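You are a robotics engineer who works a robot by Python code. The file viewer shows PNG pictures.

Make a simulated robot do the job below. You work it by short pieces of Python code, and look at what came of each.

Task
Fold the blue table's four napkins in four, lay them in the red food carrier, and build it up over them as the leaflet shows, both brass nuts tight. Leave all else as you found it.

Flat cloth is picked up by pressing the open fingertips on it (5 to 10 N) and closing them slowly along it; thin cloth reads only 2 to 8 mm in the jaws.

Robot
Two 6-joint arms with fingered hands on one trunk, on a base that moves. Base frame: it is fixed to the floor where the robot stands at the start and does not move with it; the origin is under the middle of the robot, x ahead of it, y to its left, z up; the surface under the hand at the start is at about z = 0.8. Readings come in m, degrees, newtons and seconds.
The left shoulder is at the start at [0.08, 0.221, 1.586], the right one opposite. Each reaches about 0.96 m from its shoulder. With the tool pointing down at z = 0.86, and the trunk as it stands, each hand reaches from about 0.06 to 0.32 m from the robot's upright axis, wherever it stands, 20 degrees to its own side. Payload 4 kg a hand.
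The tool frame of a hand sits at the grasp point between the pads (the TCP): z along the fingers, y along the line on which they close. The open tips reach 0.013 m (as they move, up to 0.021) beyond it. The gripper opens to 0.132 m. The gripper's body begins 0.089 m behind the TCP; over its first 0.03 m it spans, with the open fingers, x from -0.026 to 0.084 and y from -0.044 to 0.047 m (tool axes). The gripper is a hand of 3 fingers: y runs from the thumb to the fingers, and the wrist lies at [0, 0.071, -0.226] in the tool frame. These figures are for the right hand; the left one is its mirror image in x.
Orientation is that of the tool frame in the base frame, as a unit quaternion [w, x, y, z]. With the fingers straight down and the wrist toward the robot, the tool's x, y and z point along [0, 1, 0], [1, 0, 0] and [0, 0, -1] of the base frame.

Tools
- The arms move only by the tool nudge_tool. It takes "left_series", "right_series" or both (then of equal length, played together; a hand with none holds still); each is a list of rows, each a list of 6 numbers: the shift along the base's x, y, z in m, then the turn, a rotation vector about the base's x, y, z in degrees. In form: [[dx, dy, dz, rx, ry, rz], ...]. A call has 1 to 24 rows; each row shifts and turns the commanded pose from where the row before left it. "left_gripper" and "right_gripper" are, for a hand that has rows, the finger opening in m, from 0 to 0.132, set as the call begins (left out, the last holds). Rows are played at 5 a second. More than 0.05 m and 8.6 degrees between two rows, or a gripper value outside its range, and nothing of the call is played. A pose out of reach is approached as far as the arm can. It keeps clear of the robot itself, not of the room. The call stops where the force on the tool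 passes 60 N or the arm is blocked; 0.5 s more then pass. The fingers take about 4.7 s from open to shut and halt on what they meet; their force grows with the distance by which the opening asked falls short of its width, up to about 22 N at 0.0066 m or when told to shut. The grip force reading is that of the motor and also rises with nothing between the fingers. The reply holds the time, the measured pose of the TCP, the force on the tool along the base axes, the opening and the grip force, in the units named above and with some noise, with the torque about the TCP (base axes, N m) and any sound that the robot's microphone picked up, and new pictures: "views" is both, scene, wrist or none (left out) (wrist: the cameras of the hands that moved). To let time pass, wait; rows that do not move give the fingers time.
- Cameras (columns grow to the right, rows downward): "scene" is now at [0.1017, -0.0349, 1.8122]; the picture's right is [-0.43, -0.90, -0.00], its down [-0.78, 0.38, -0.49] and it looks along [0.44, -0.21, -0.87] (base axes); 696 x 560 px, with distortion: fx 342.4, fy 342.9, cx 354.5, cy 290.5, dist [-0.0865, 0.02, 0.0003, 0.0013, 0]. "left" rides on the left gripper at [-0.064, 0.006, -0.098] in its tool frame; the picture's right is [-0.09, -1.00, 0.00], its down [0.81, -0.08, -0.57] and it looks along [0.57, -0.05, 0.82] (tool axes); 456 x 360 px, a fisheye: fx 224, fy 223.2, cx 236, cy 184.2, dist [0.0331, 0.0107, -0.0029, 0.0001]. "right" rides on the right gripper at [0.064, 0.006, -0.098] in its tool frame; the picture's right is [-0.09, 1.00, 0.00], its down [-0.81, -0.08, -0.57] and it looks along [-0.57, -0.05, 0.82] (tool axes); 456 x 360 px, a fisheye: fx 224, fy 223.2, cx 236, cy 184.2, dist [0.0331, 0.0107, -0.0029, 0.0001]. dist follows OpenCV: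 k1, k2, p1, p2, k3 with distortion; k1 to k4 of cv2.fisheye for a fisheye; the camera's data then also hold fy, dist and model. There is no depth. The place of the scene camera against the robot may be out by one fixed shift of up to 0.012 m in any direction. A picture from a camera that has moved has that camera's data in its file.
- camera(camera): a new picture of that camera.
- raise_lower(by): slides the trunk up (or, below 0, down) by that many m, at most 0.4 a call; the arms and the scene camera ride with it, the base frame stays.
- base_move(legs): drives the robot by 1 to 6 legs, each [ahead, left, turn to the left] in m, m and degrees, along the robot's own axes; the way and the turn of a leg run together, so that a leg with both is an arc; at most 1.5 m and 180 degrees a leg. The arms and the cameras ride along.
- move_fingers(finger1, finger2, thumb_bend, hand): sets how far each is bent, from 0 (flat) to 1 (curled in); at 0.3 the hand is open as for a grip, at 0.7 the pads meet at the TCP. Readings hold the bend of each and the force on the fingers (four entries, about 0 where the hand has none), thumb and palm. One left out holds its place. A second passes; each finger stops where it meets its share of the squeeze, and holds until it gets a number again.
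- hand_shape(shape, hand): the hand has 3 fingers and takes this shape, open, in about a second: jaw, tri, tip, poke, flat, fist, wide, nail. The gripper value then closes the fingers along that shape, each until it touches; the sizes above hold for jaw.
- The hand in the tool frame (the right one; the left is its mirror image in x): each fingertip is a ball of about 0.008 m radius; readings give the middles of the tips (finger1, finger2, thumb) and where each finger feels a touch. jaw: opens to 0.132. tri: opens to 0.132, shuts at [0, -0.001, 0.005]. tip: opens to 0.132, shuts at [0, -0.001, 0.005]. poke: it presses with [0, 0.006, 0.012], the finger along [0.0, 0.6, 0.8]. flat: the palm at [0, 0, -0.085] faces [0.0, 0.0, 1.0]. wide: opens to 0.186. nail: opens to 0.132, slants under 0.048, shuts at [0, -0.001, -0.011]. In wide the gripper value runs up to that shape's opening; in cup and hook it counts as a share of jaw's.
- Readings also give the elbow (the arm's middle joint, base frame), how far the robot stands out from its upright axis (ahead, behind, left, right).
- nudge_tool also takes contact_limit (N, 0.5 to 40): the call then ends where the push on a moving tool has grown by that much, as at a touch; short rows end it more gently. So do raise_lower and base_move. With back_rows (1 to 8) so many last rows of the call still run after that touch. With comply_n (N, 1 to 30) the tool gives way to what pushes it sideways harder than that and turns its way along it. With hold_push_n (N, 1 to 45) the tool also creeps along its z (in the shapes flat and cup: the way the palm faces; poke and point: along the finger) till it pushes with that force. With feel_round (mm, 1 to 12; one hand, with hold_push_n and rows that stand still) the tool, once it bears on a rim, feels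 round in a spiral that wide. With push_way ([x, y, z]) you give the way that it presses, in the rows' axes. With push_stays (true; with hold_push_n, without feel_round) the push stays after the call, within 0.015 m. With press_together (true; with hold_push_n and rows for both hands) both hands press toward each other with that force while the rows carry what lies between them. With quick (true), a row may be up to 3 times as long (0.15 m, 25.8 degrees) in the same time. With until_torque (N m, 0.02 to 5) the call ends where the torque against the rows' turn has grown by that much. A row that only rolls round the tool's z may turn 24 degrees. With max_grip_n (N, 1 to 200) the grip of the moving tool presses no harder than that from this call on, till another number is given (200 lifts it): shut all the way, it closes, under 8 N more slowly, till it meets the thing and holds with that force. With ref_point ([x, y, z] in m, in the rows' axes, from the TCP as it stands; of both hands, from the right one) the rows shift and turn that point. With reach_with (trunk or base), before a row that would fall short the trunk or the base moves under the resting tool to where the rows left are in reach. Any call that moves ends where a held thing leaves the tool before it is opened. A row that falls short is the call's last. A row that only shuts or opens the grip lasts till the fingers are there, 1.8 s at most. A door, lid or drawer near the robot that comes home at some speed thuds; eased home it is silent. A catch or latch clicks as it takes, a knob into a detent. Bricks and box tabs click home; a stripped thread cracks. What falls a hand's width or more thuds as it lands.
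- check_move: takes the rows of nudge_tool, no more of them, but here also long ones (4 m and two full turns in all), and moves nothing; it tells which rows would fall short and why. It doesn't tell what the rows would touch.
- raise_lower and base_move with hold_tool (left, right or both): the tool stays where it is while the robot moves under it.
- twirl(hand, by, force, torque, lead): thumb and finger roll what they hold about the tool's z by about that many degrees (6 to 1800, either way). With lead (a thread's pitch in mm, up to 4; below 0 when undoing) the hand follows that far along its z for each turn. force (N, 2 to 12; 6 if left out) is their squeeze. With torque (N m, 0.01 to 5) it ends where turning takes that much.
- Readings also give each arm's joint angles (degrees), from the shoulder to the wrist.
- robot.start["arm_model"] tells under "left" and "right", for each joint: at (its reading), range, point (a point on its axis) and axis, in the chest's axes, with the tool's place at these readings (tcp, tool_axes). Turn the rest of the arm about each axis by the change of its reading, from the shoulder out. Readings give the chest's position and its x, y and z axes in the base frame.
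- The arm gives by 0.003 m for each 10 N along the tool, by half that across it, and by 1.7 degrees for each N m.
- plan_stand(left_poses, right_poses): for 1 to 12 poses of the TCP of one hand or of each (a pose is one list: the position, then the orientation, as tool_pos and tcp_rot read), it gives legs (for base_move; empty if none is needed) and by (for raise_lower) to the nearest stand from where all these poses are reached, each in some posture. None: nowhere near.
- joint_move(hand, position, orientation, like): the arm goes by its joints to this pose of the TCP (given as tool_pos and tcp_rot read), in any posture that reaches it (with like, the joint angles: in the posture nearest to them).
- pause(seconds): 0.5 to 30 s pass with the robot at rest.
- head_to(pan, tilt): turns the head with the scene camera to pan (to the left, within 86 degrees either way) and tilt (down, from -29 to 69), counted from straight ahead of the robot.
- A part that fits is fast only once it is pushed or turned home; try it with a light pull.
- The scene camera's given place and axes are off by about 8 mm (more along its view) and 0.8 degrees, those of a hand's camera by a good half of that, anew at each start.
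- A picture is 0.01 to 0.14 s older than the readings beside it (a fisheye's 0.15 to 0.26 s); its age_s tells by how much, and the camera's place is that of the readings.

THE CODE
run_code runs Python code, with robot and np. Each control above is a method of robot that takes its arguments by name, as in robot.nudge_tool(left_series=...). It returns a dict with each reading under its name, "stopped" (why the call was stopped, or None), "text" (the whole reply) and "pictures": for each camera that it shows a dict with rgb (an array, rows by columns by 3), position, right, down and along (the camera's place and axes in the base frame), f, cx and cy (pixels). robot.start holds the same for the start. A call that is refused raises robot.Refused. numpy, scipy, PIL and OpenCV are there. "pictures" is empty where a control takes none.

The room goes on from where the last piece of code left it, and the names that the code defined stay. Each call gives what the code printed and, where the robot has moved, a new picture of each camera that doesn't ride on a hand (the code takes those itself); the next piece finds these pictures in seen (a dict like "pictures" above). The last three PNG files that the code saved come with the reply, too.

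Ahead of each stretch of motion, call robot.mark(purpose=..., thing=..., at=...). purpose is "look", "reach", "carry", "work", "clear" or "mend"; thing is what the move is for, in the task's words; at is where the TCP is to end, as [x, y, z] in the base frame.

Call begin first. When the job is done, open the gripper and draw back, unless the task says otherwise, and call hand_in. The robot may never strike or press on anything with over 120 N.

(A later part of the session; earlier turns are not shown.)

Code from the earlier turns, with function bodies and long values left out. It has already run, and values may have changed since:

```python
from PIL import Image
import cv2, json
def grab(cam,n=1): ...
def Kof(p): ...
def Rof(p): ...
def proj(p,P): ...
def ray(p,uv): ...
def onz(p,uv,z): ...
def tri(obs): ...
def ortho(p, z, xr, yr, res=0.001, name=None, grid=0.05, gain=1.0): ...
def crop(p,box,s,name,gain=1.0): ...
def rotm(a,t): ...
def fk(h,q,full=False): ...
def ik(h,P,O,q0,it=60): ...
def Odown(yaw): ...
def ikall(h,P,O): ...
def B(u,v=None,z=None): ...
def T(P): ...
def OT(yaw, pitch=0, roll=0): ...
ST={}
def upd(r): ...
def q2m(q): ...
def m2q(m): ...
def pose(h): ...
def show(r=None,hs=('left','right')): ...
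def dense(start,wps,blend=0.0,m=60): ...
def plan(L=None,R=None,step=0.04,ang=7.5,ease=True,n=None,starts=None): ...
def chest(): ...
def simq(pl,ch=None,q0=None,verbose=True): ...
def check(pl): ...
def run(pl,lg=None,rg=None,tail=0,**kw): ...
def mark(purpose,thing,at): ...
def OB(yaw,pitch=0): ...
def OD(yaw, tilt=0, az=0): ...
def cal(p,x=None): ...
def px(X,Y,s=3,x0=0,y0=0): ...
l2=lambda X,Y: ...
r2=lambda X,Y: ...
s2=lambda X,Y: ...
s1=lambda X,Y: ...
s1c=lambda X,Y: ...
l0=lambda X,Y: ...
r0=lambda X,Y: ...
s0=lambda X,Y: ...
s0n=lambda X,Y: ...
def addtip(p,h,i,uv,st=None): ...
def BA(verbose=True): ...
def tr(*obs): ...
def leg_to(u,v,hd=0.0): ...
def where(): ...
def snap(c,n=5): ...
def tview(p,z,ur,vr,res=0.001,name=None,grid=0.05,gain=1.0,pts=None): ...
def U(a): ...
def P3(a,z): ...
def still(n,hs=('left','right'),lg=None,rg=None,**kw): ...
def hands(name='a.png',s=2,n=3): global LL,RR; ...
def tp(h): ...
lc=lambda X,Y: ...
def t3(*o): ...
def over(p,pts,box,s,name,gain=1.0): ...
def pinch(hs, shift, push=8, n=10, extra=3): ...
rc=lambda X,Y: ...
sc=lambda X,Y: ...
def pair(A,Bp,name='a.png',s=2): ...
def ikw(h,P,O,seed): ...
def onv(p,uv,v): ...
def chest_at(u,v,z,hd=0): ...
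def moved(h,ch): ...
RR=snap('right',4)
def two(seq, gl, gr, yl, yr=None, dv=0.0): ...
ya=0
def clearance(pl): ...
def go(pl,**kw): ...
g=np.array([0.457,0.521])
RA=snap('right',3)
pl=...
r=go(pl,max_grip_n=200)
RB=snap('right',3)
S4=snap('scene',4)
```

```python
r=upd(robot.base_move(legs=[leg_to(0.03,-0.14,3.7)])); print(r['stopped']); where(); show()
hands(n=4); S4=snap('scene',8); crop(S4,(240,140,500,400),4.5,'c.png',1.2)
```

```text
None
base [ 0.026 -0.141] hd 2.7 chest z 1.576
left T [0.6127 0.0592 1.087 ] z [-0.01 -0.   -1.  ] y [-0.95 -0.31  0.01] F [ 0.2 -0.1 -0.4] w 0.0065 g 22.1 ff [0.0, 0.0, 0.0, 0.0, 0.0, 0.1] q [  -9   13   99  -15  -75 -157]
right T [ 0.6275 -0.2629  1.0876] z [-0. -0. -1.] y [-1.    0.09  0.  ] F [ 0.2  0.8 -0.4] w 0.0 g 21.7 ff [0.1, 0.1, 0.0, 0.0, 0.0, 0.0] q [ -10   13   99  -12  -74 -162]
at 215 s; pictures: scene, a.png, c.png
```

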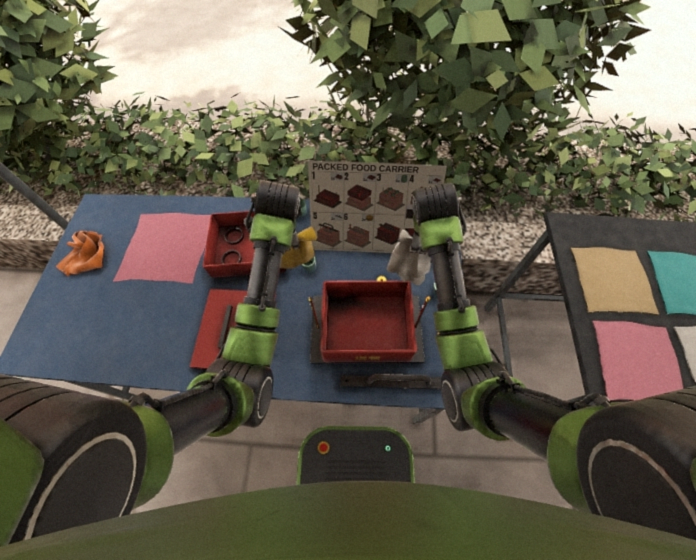

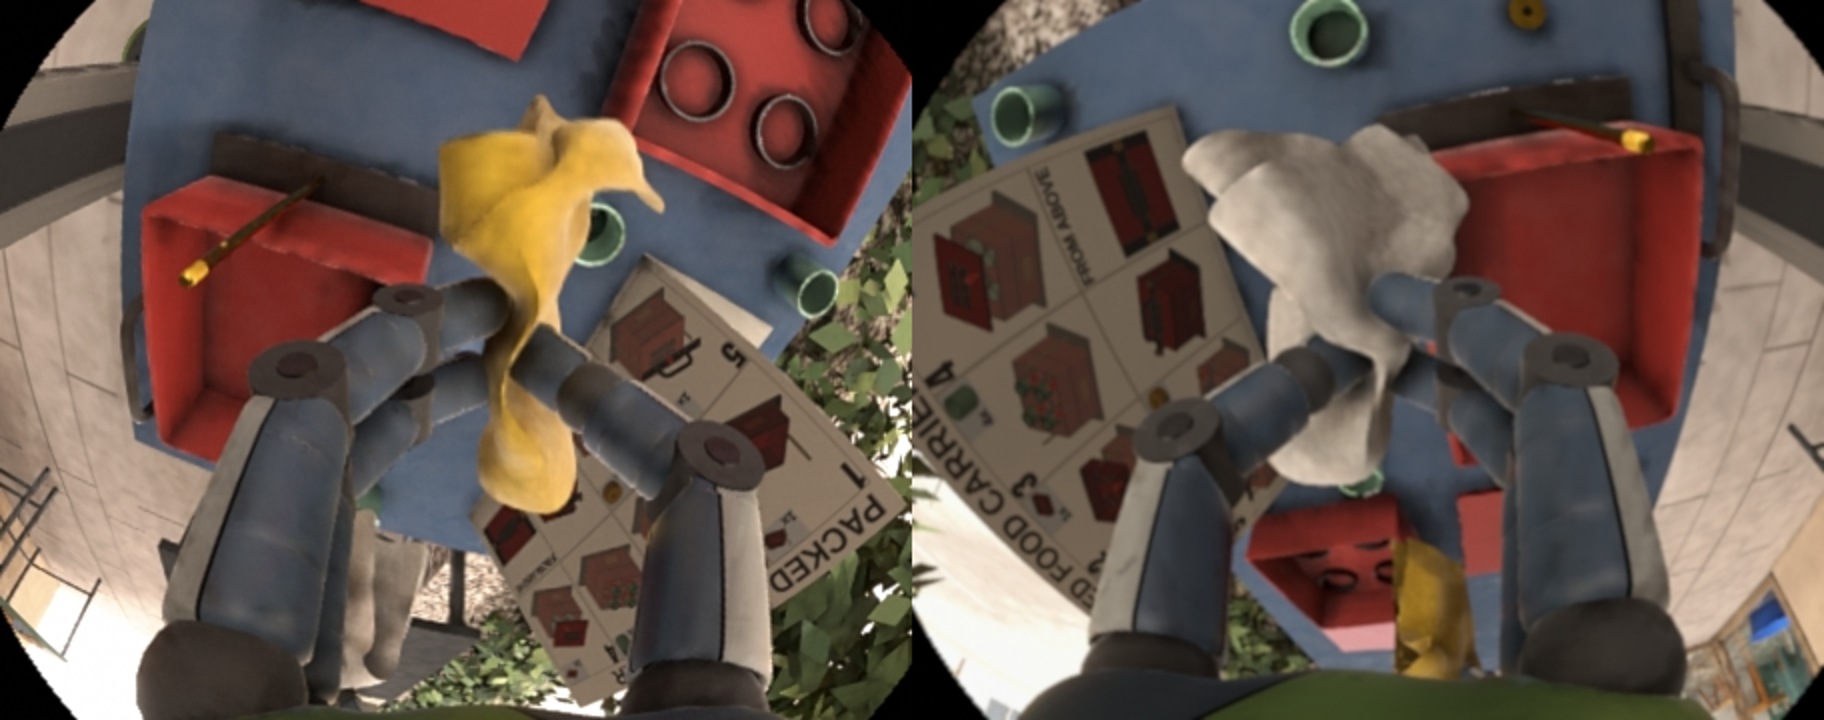

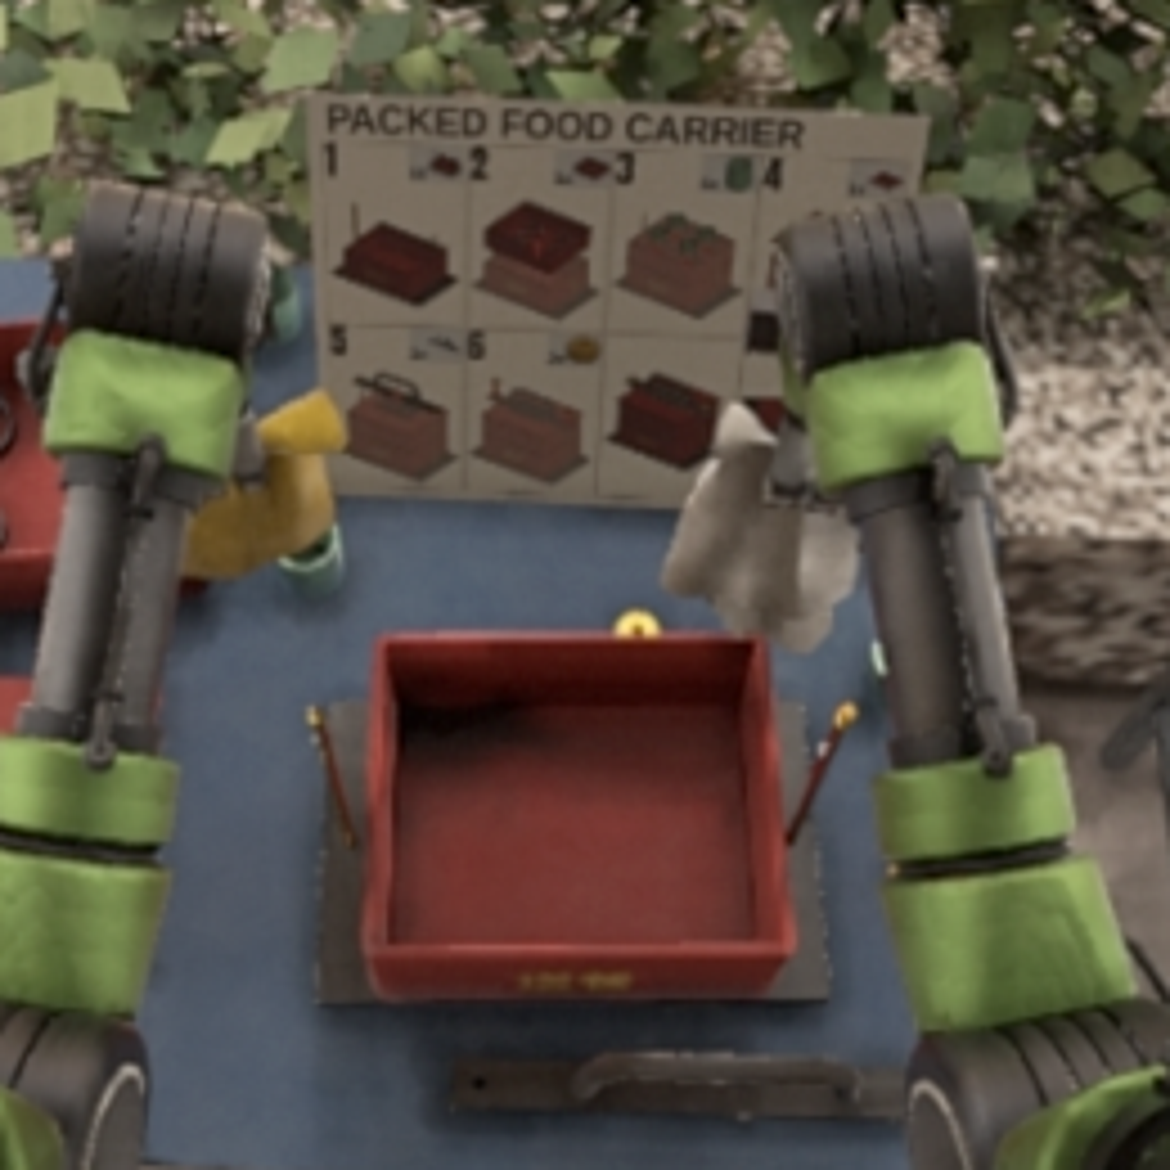

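```python
SB=snap('scene',12); LB=snap('left',12); RBb=snap('right',12)
sb=lambda X,Y:(SB,px(X,Y,4.5,240,140)); lb=lambda X,Y:(LB,px(X,Y,2)); rb=lambda X,Y:(RBb,px(X-912,Y,2))
for n,o in dict(rodLt=(sb(313,712),lb(186,281)),rodRt=(sb(850,708),rb(1650,144)),boxNL=(sb(363,950),lb(141,211)),boxFL=(sb(377,634),lb(433,240)),boxNR=(sb(796,950),rb(1703,138)),leafBL=(sb(322,495),lb(646,255)),leafTL=(sb(305,93),lb(915,505)),leafBR=(lb(470,515),rb(1176,105))).items(): print(n,*t3(*o))
tview(SB,0.911,(0.37,0.64),(-0.31,0.02),0.0003,'a.png',grid=0.02)
BLf=tri([sb(322,495),lb(646,255)])[0]; TLf=tri([sb(305,93),lb(915,505)])[0]; BRf=tri([lb(470,515),rb(1176,105)])[0]
def plane_view(p,O,ex,ey,W,H):
    s,t=np.meshgrid(np.linspace(-0.03,1.03,W),np.linspace(1.03,-0.03,H))
    uv=proj(p,O+s.ravel()[:,None]*ex+t.ravel()[:,None]*ey).astype(np.float32)
    im=cv2.remap(p['rgb'],uv[:,0].reshape(H,W),uv[:,1].reshape(H,W),cv2.INTER_CUBIC)
    return np.clip(255*(im/255.)**(1/1.5),0,255).astype(np.uint8)
Image.fromarray(plane_view(LB,BLf,BRf-BLf,TLf-BLf,1300,900)).save('b.png'); Image.fromarray(plane_view(RBb,BLf,BRf-BLf,TLf-BLf,1300,900)).save('c.png')
```

```text
rodLt [0.4937 0.0025 1.0208] [0.0001, 0.0001]
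rodRt [ 0.5126 -0.2993  1.0235] [0.0013, 0.0013]
boxNL [ 0.3902 -0.0274  0.9155] [0.0005, 0.0005]
boxFL [ 6.083e-01 -5.000e-04  8.835e-01] [0.014, 0.014]
boxNR [ 0.4047 -0.2846  0.9159] [0.0016, 0.0016]
leafBL [0.7791 0.0545 0.8124] [0.002, 0.002]
leafTL [0.9289 0.0582 1.0702] [0.0015, 0.0015]
leafBR [ 0.7855 -0.3653  0.8044] [0.0026, 0.0026]
at 215 s; pictures: a.png, b.png, c.png
```

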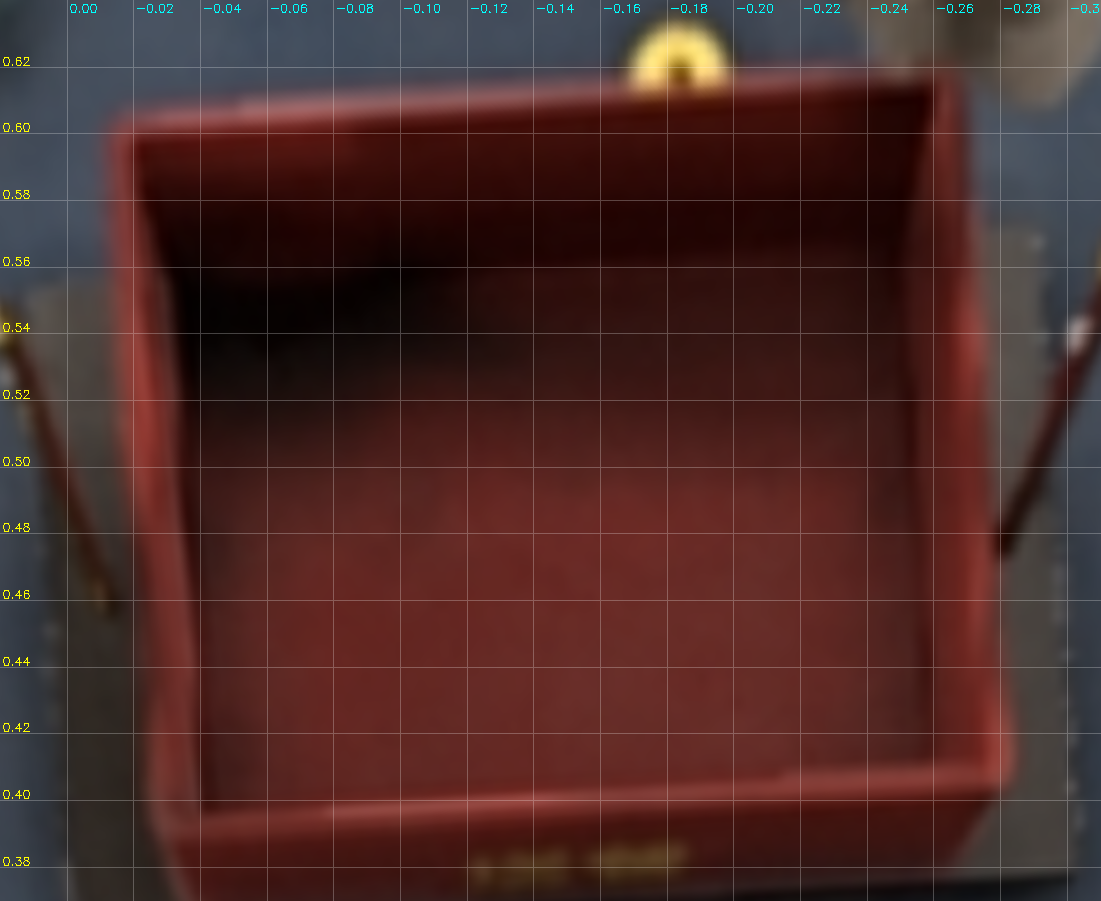

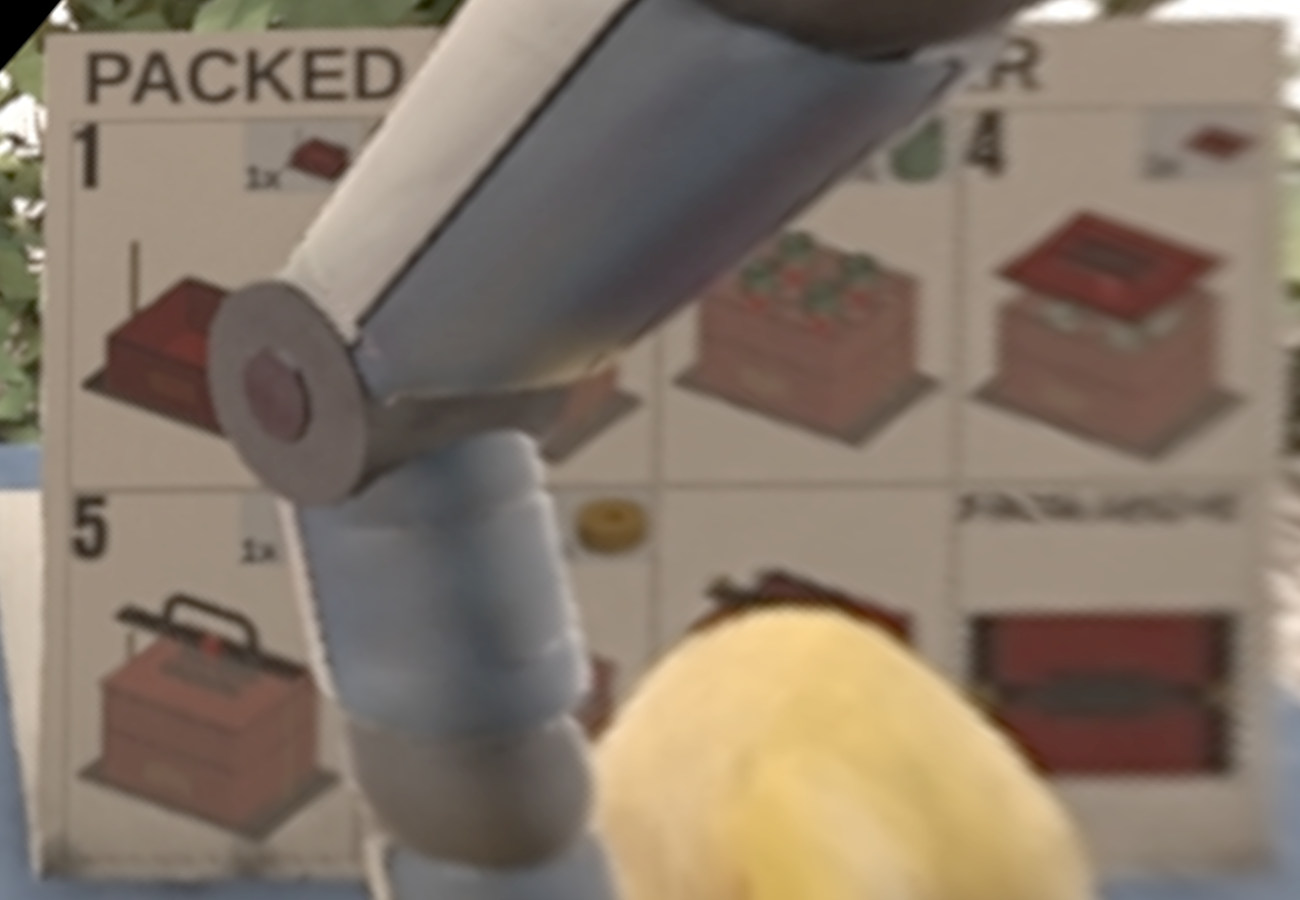

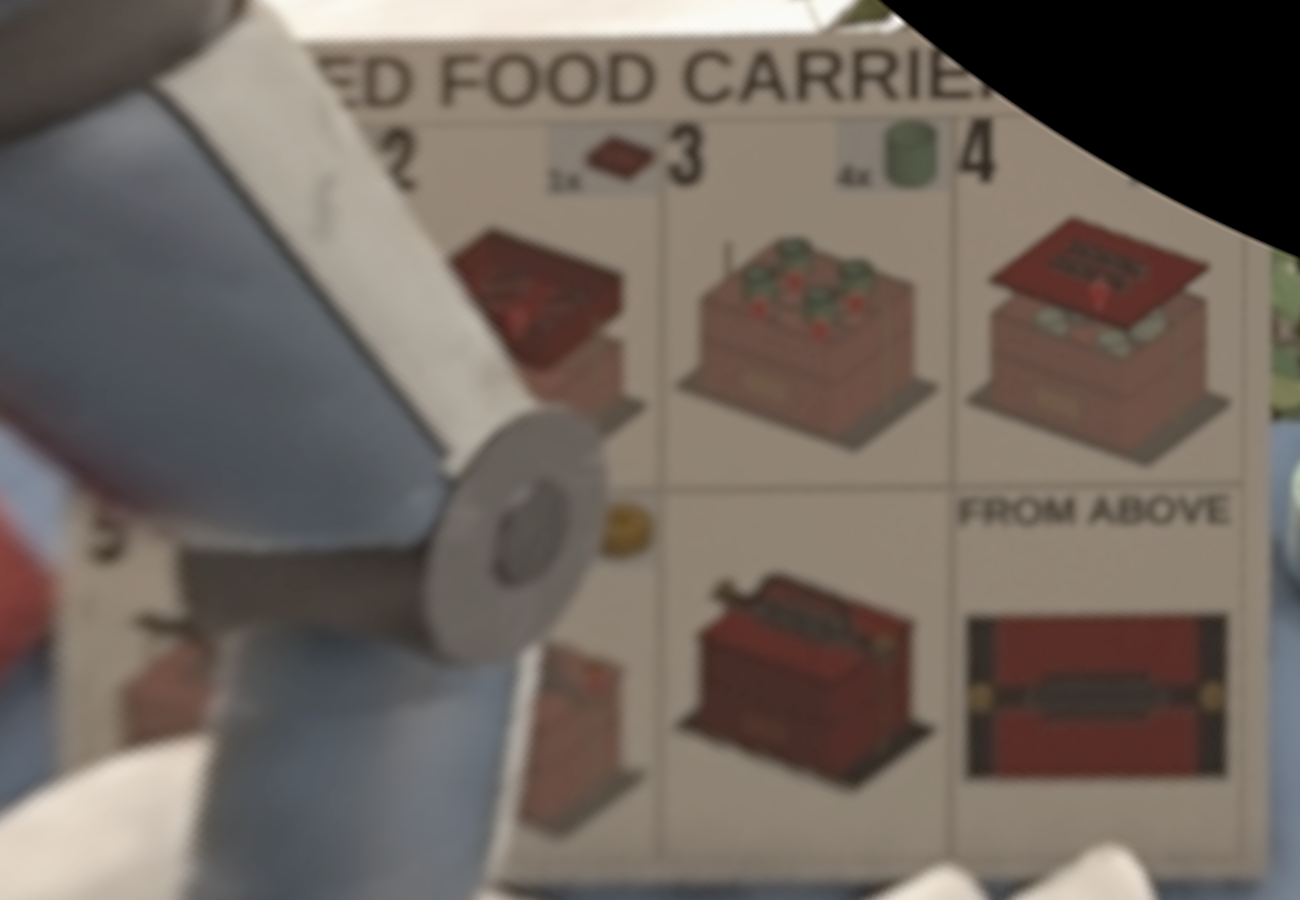

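```python
BC=np.array([0.503,-0.148]); BY=3.6
def BX(a,b,z):
    c,s=np.cos(np.radians(BY)),np.sin(np.radians(BY)); return B(BC[0]+c*a-s*b,BC[1]+s*a+c*b,z)
def inB(P):
    t=T(P); c,s=np.cos(np.radians(BY)),np.sin(np.radians(BY)); d=t[...,:2]-BC
    return np.stack([c*d[...,0]+s*d[...,1],-s*d[...,0]+c*d[...,1],t[...,2]],-1)
def lay_path(b,zend,dz=0.0):
    Y=180+BY
    return [(BX(0.15,b,1.075),OT(Y,4)),(BX(0.15,b,1.01),OT(Y,8)),(BX(0.095,b,0.975),OT(Y,10)),(BX(0.04,b,0.945),OT(Y,8)),(BX(-0.008,b,0.893+dz),OT(Y,2)),(BX(-0.047,b,zend),OT(Y,-5))]
W=lay_path(-0.02,0.84)
pl=plan(R=W[:2],step=0.035); assert clearance(pl)>0.12; r=go(pl)
pl=plan(R=W[2:],step=0.018); r=go(pl); show(r,('right',))
RR=snap('right',4); crop(RR,(0,0,456,360),2.5,'a.png',1.3); S4=snap('scene',6); crop(S4,(290,250,440,390),7,'c.png',1.3)
```

```text
min axis distance between arms 0.205
right n 6 maxerr 0.0000 at 5 min [ -21   13   81  -19  -74 -163] max [ -10   18   99  -12  -52 -154] end [ -21   15   81  -19  -52 -154]
right n 16 maxerr 0.0001 at 1 min [ -29   -3   76  -27  -52 -154] max [ -21   15   89  -19  -45 -140] end [ -29   -2   76  -22  -45 -140]
stopped: None t 221.3 {"right joints allow a turn about the tool's z of": [330.0, -20.0]}
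right T [ 0.4576 -0.1717  0.8407] z [-0.09 -0.   -1.  ] y [-0.99 -0.06  0.09] F [-0.2  0.3  1.5] w 0.0 g 21.7 ff [0.1, 0.1, 0.0, 0.0, 0.0, 0.1] q [ -29   -2   77  -23  -45 -139]
at 222 s; pictures: scene, a.png, c.png
```

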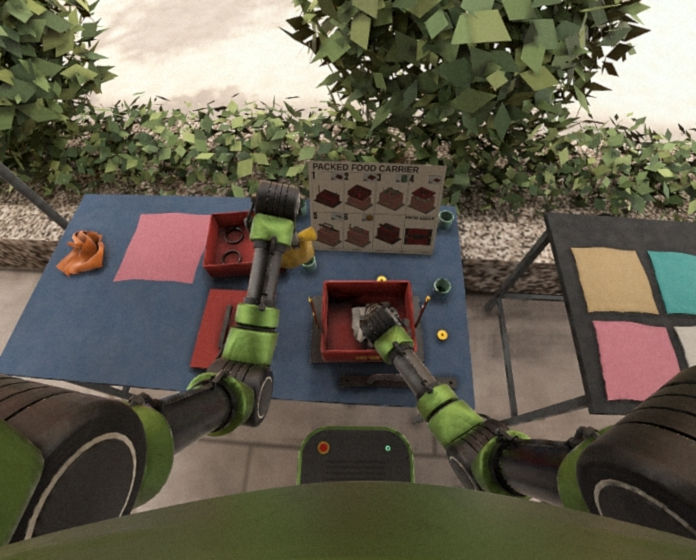

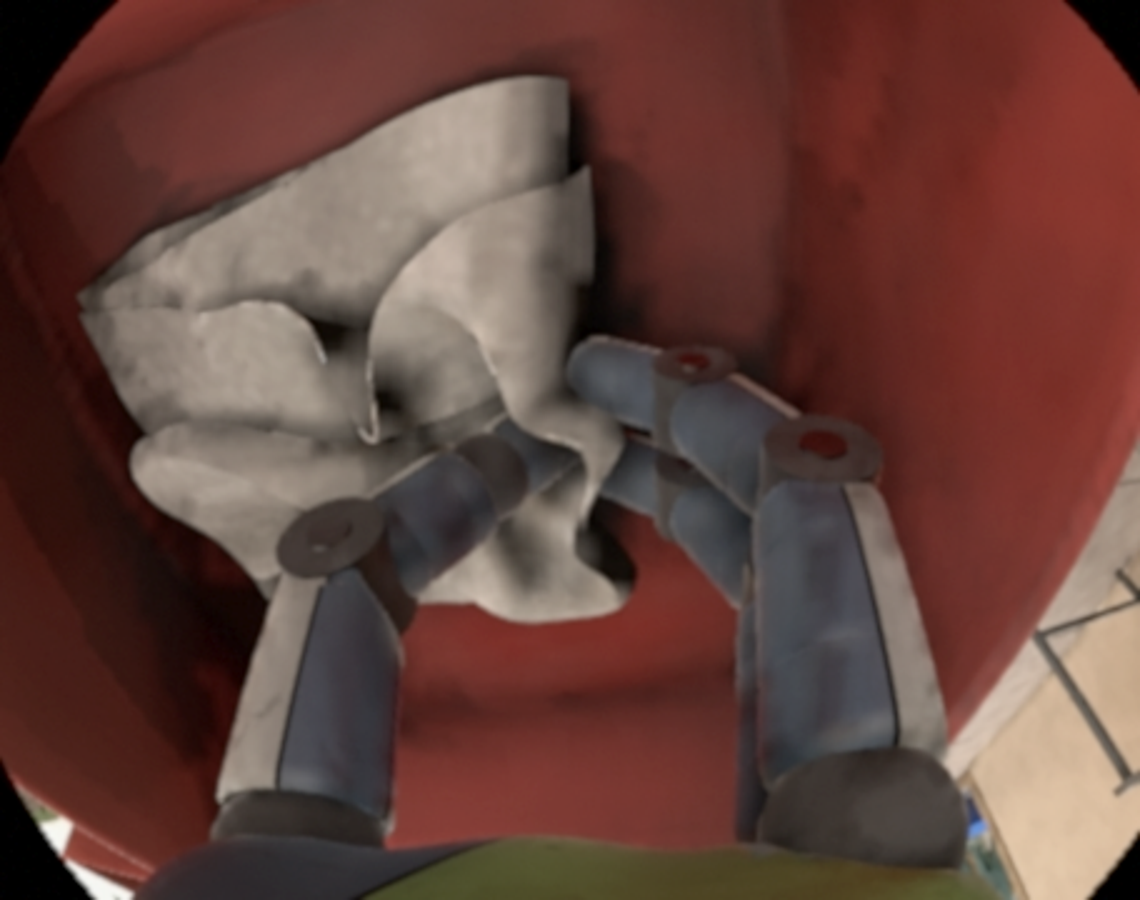

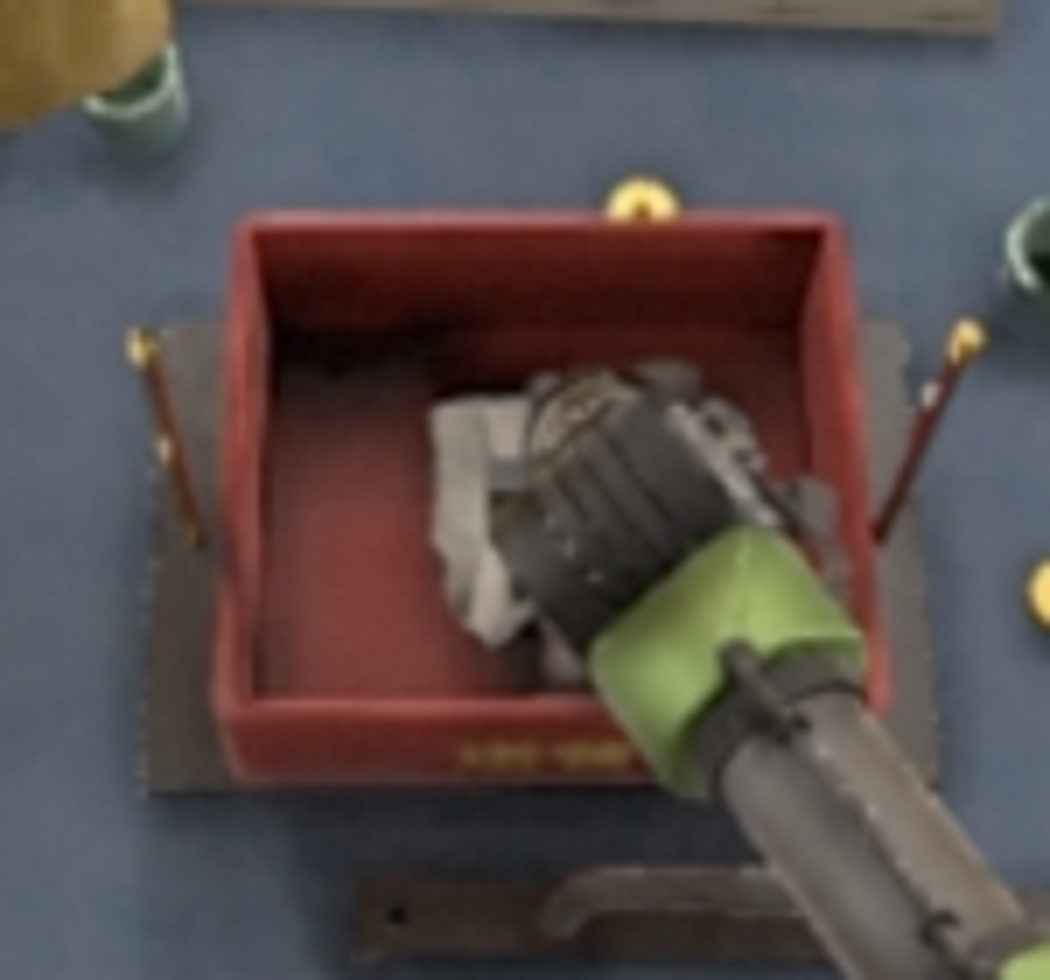

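```python
mark('clear','white napkin',BX(-0.02,-0.03,0.96))
r=still(4,('right',),rg=0.022); RA=snap('right',3)
pl=plan(R=[(BX(-0.045,-0.02,0.87),None),(BX(-0.02,-0.03,0.95),OT(180+BY,0))],step=0.03); r=go(pl)
RR=snap('right',5); pair(RA,RR); S4=snap('scene',6); crop(S4,(290,250,440,390),7,'c.png',1.3); tview(RR,0.82,(0.39,0.62),(-0.29,-0.01),0.0003,'b.png',grid=0.02,gain=1.3)
```

```text
right n 5 maxerr 0.0000 at 2 min [ -29   -5   76  -23  -57 -148] max [ -27   -2   98  -20  -45 -139] end [ -27   -5   98  -20  -57 -148]
at 225 s; pictures: scene, a.png, c.png, b.png
```

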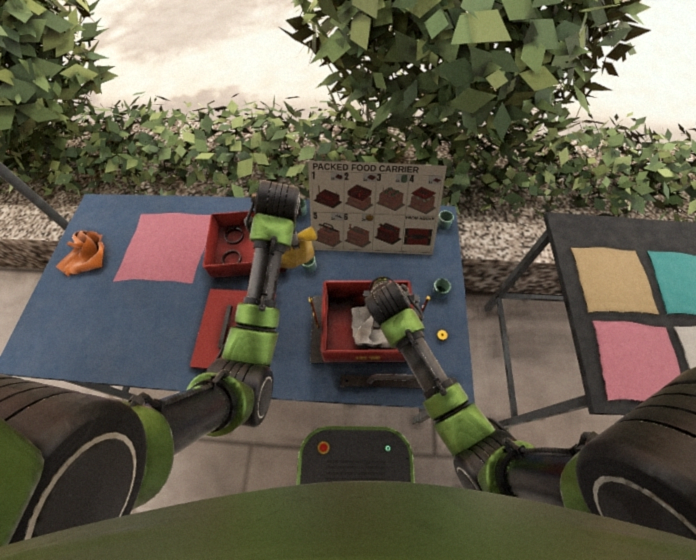

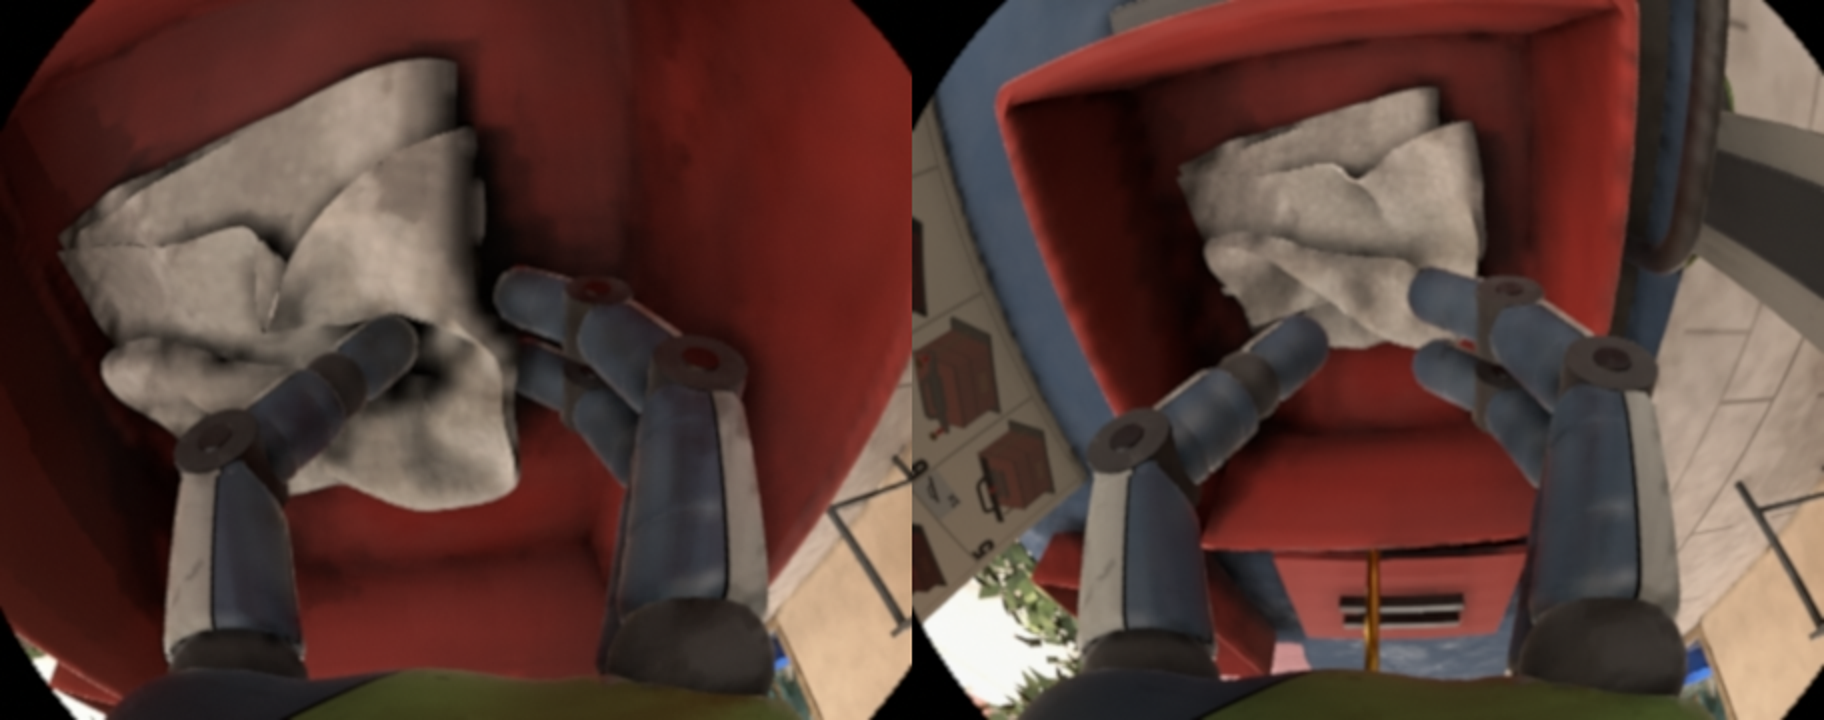

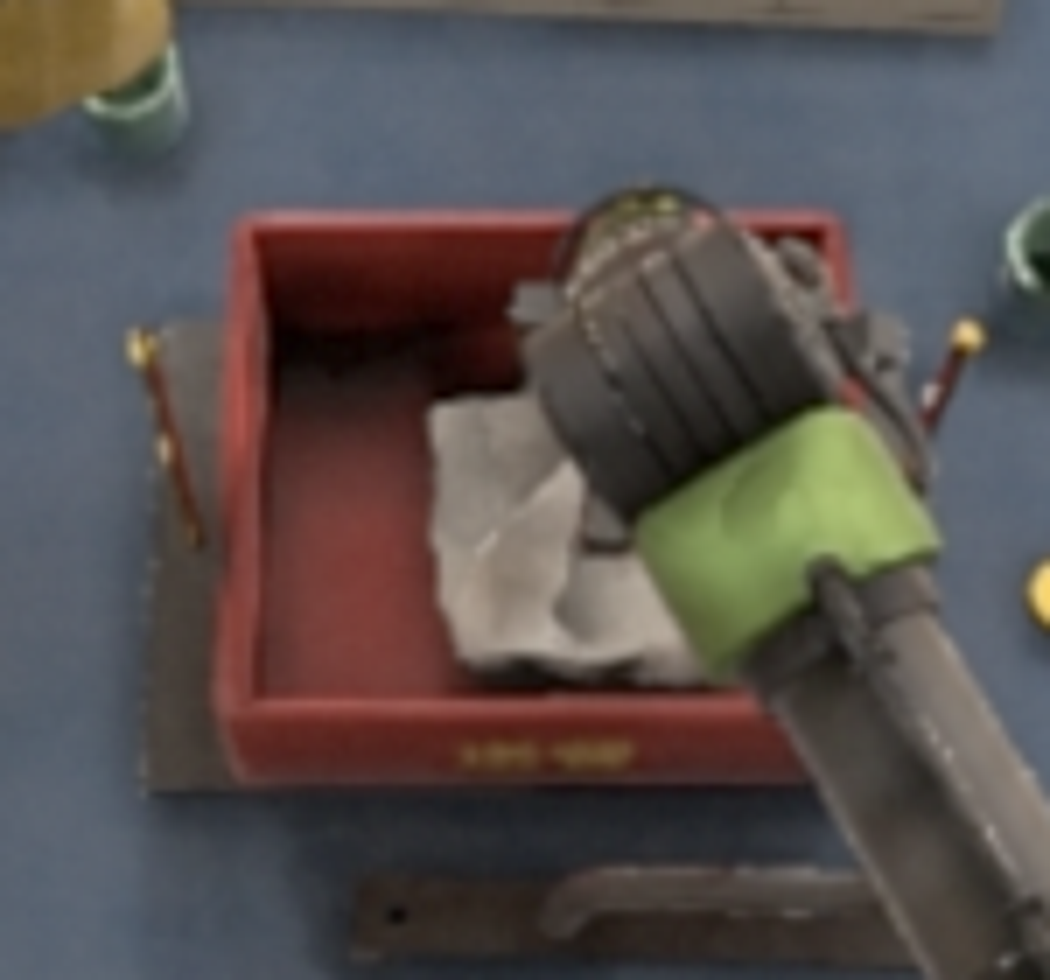

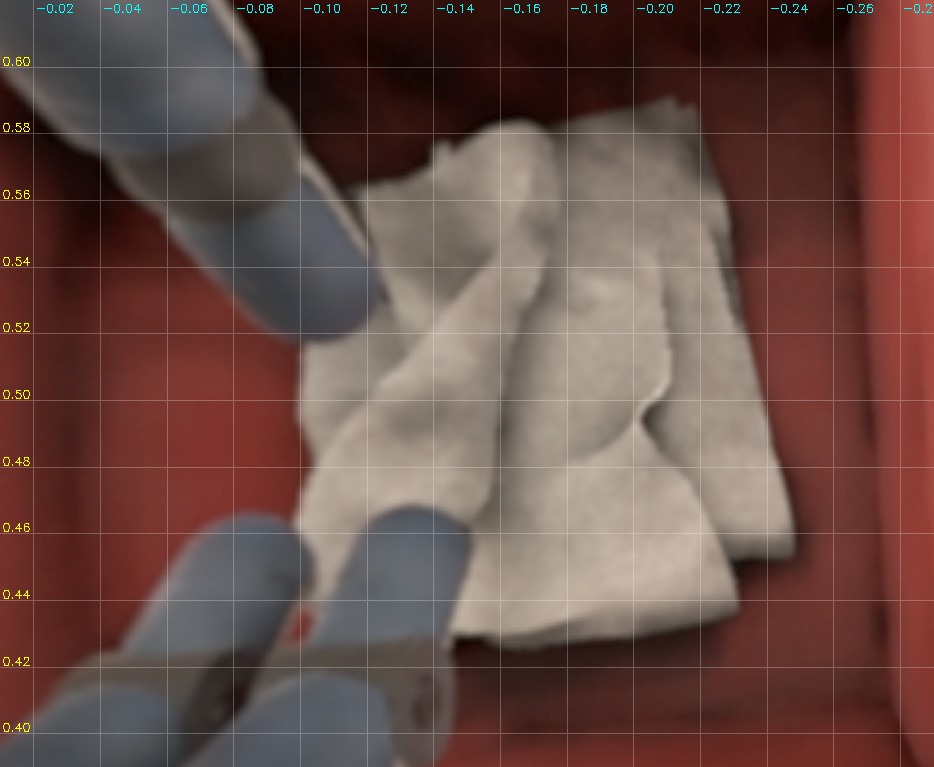

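```python
pl=plan(R=[(BX(0.0,-0.04,1.02),OT(165+BY,0)),(BX(0.02,-0.10,1.07),OT(140+BY,5))],step=0.035); r=go(pl); show(r,('right',))
RR=snap('right',8); S4=snap('scene',12); crop(S4,(315,270,425,365),10,'c.png',1.2); crop(RR,(60,20,330,260),4,'a.png',1.2)
```

```text
right n 7 maxerr 0.0002 at 7 min [ -27   -5   98  -36  -85 -148] max [ -21    0  111  -20  -57 -124] end [ -21    0  111  -36  -85 -124]
stopped: None t 226.6 {"right joints allow a turn about the tool's z of": [50.0, -40.0]}
right T [ 0.5291 -0.2466  1.0701] z [ 0.09 -0.   -1.  ] y [-0.8   0.59 -0.07] F [0.2 0.2 0. ] w 0.0227 g 0.2 ff [0.0, 0.0, 0.0, 0.0, 0.1, 0.0] q [ -22    0  112  -36  -85 -124]
at 227 s; pictures: scene, c.png, a.png
```

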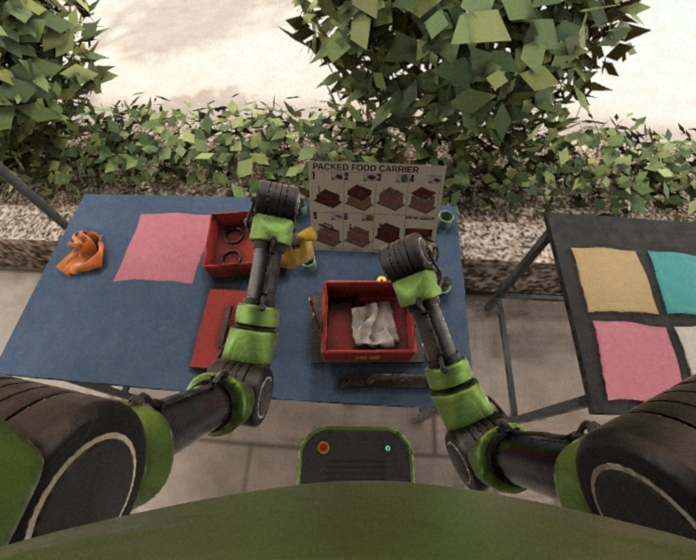

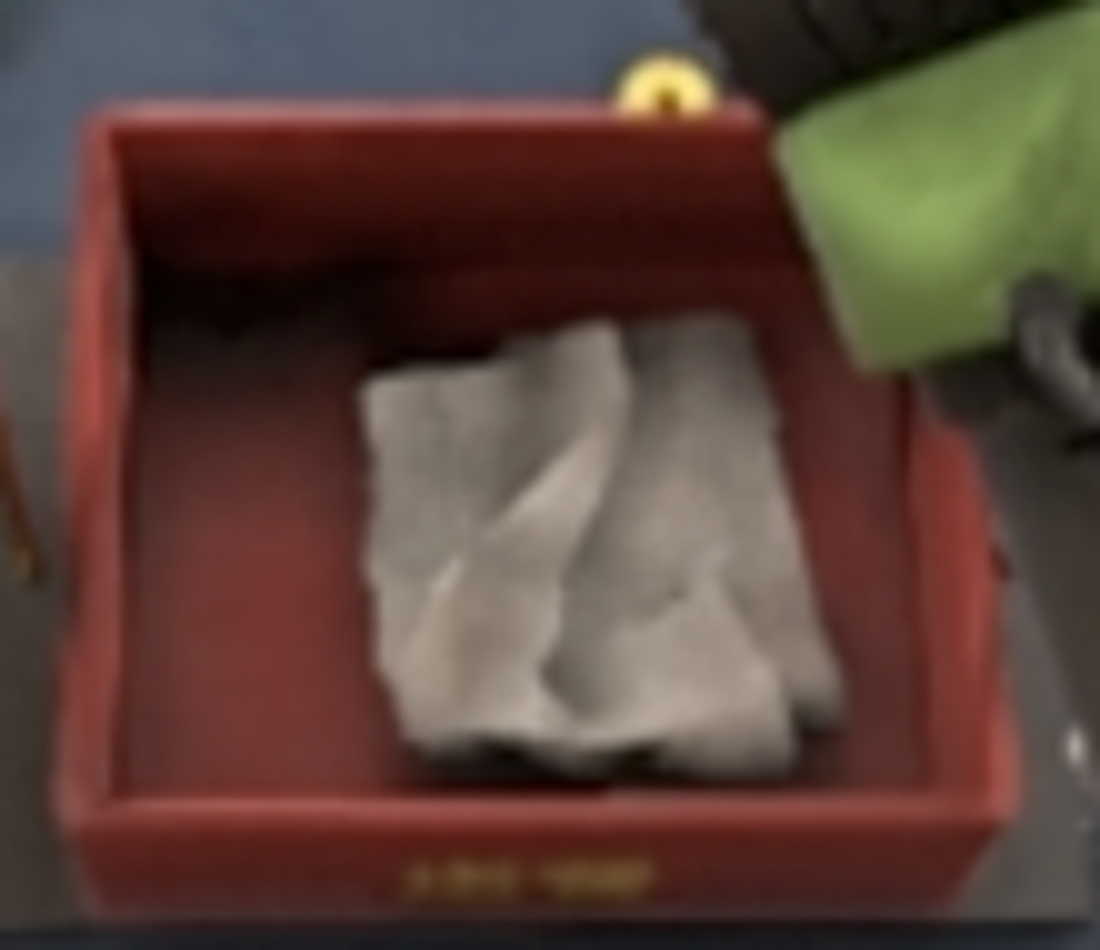

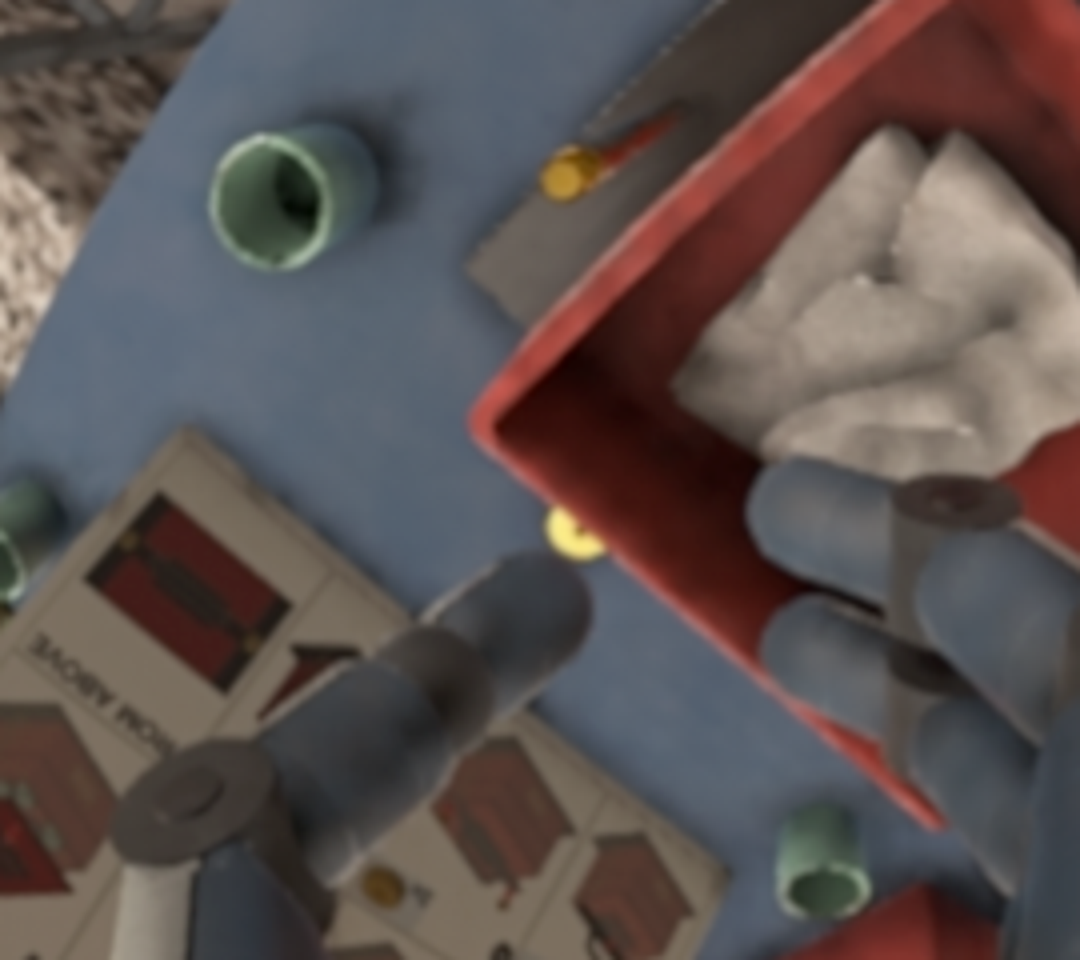

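```python
mark('work','white napkin',B(0.545,-0.16,0.826))
r=upd(robot.raise_lower(by=-0.04)); where()
pl=plan(R=[(B(0.535,-0.19,0.99),OT(125,4)),(B(0.54,-0.16,0.93),OT(105,0)),(B(0.545,-0.158,0.875),OT(96)),(B(0.545,-0.158,0.842),OT(96))],step=0.03)
assert clearance(pl)>0.12
r=go(pl,rg=0.046); RA=snap('right',3); r=still(7,('right',),hold_push_n=4); show(r,('right',)); RB=snap('right',3); pair(RA,RB)
```

```text
base [ 0.026  -0.1411] hd 2.7 chest z 1.536
min axis distance between arms 0.165
right n 10 maxerr 0.0000 at 9 min [ -30    0   48  -42 -102 -124] max [-22  24 111 -35 -85 -58] end [-30  24  48 -35 -92 -58]
stopped: None t 232.1 {'left_mean force': [0.08, -0.16, 0.38], 'right_mean force': [-0.45, 0.17, 0.8], "right joints allow a turn about the tool's z of": [60.0, -100.0]}
right T [ 0.5449 -0.1575  0.834 ] z [-0.  0. -1.] y [-0.11  0.99  0.  ] F [-1.5  0.1  3.7] w 0.0459 g 0.0 ff [0.1, 0.1, 0.0, 0.0, 0.0, 0.1] q [-30  25  45 -35 -91 -57]
at 232 s; pictures: scene, a.png
```

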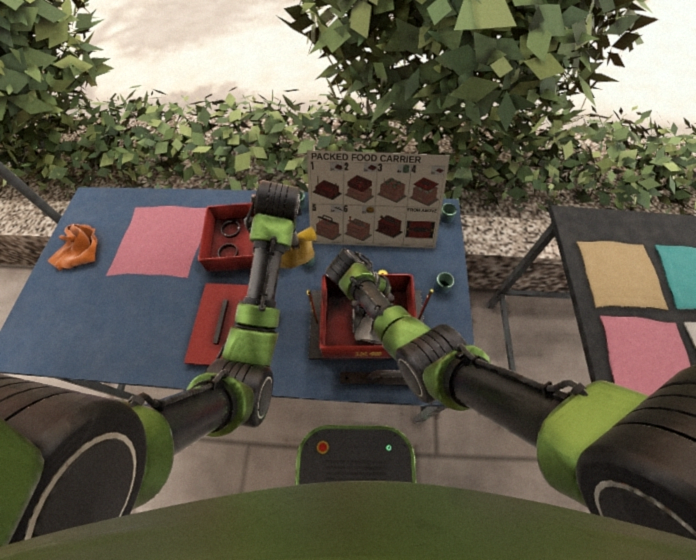

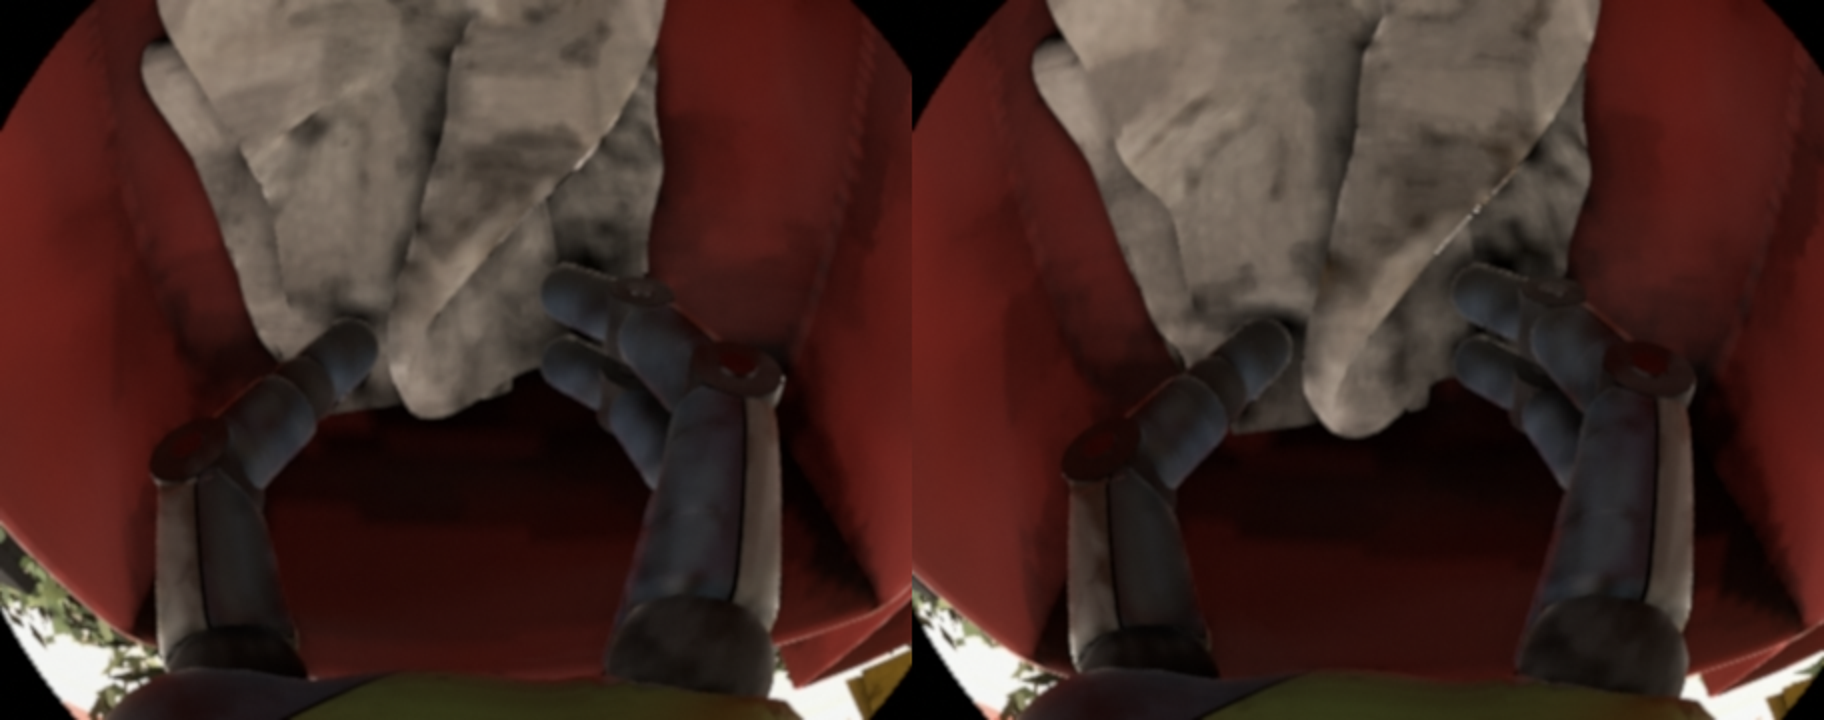

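```python
r=still(6,('right',),rg=0.078,hold_push_n=3); show(r,('right',)); RA=snap('right',4)
pl=plan(R=[(B(0.545,-0.158,0.87),None),(B(0.555,-0.162,0.93),OT(100))],step=0.03); r=go(pl); RB=snap('right',5)
for p in (RA,RB): p['rgb']=np.clip(255*(p['rgb']/255.)**(1/1.4),0,255).astype(np.uint8)
pair(RA,RB); tview(RB,0.826,(0.39,0.62),(-0.29,-0.01),0.0003,'b.png',grid=0.02)
```

```text
stopped: None t 234.3 {'left_mean force': [0.14, -0.17, 0.33], 'right_mean force': [-0.51, 0.78, 2.52], "right joints allow a turn about the tool's z of": [50.0, -100.0]}
right T [ 0.5447 -0.1572  0.8332] z [-0.  0. -1.] y [-0.11  0.99  0.  ] F [-1.3  0.7  4.5] w 0.0338 g 0.2 ff [0.0, 0.0, 0.0, 0.0, 0.1, 0.0] q [-30  25  45 -35 -90 -57]
right n 5 maxerr 0.0000 at 0 min [ -30   20   44  -38 -103  -73] max [-29  25  70 -35 -90 -57] end [ -29   20   70  -38 -103  -73]
at 236 s; pictures: scene, a.png, b.png
```

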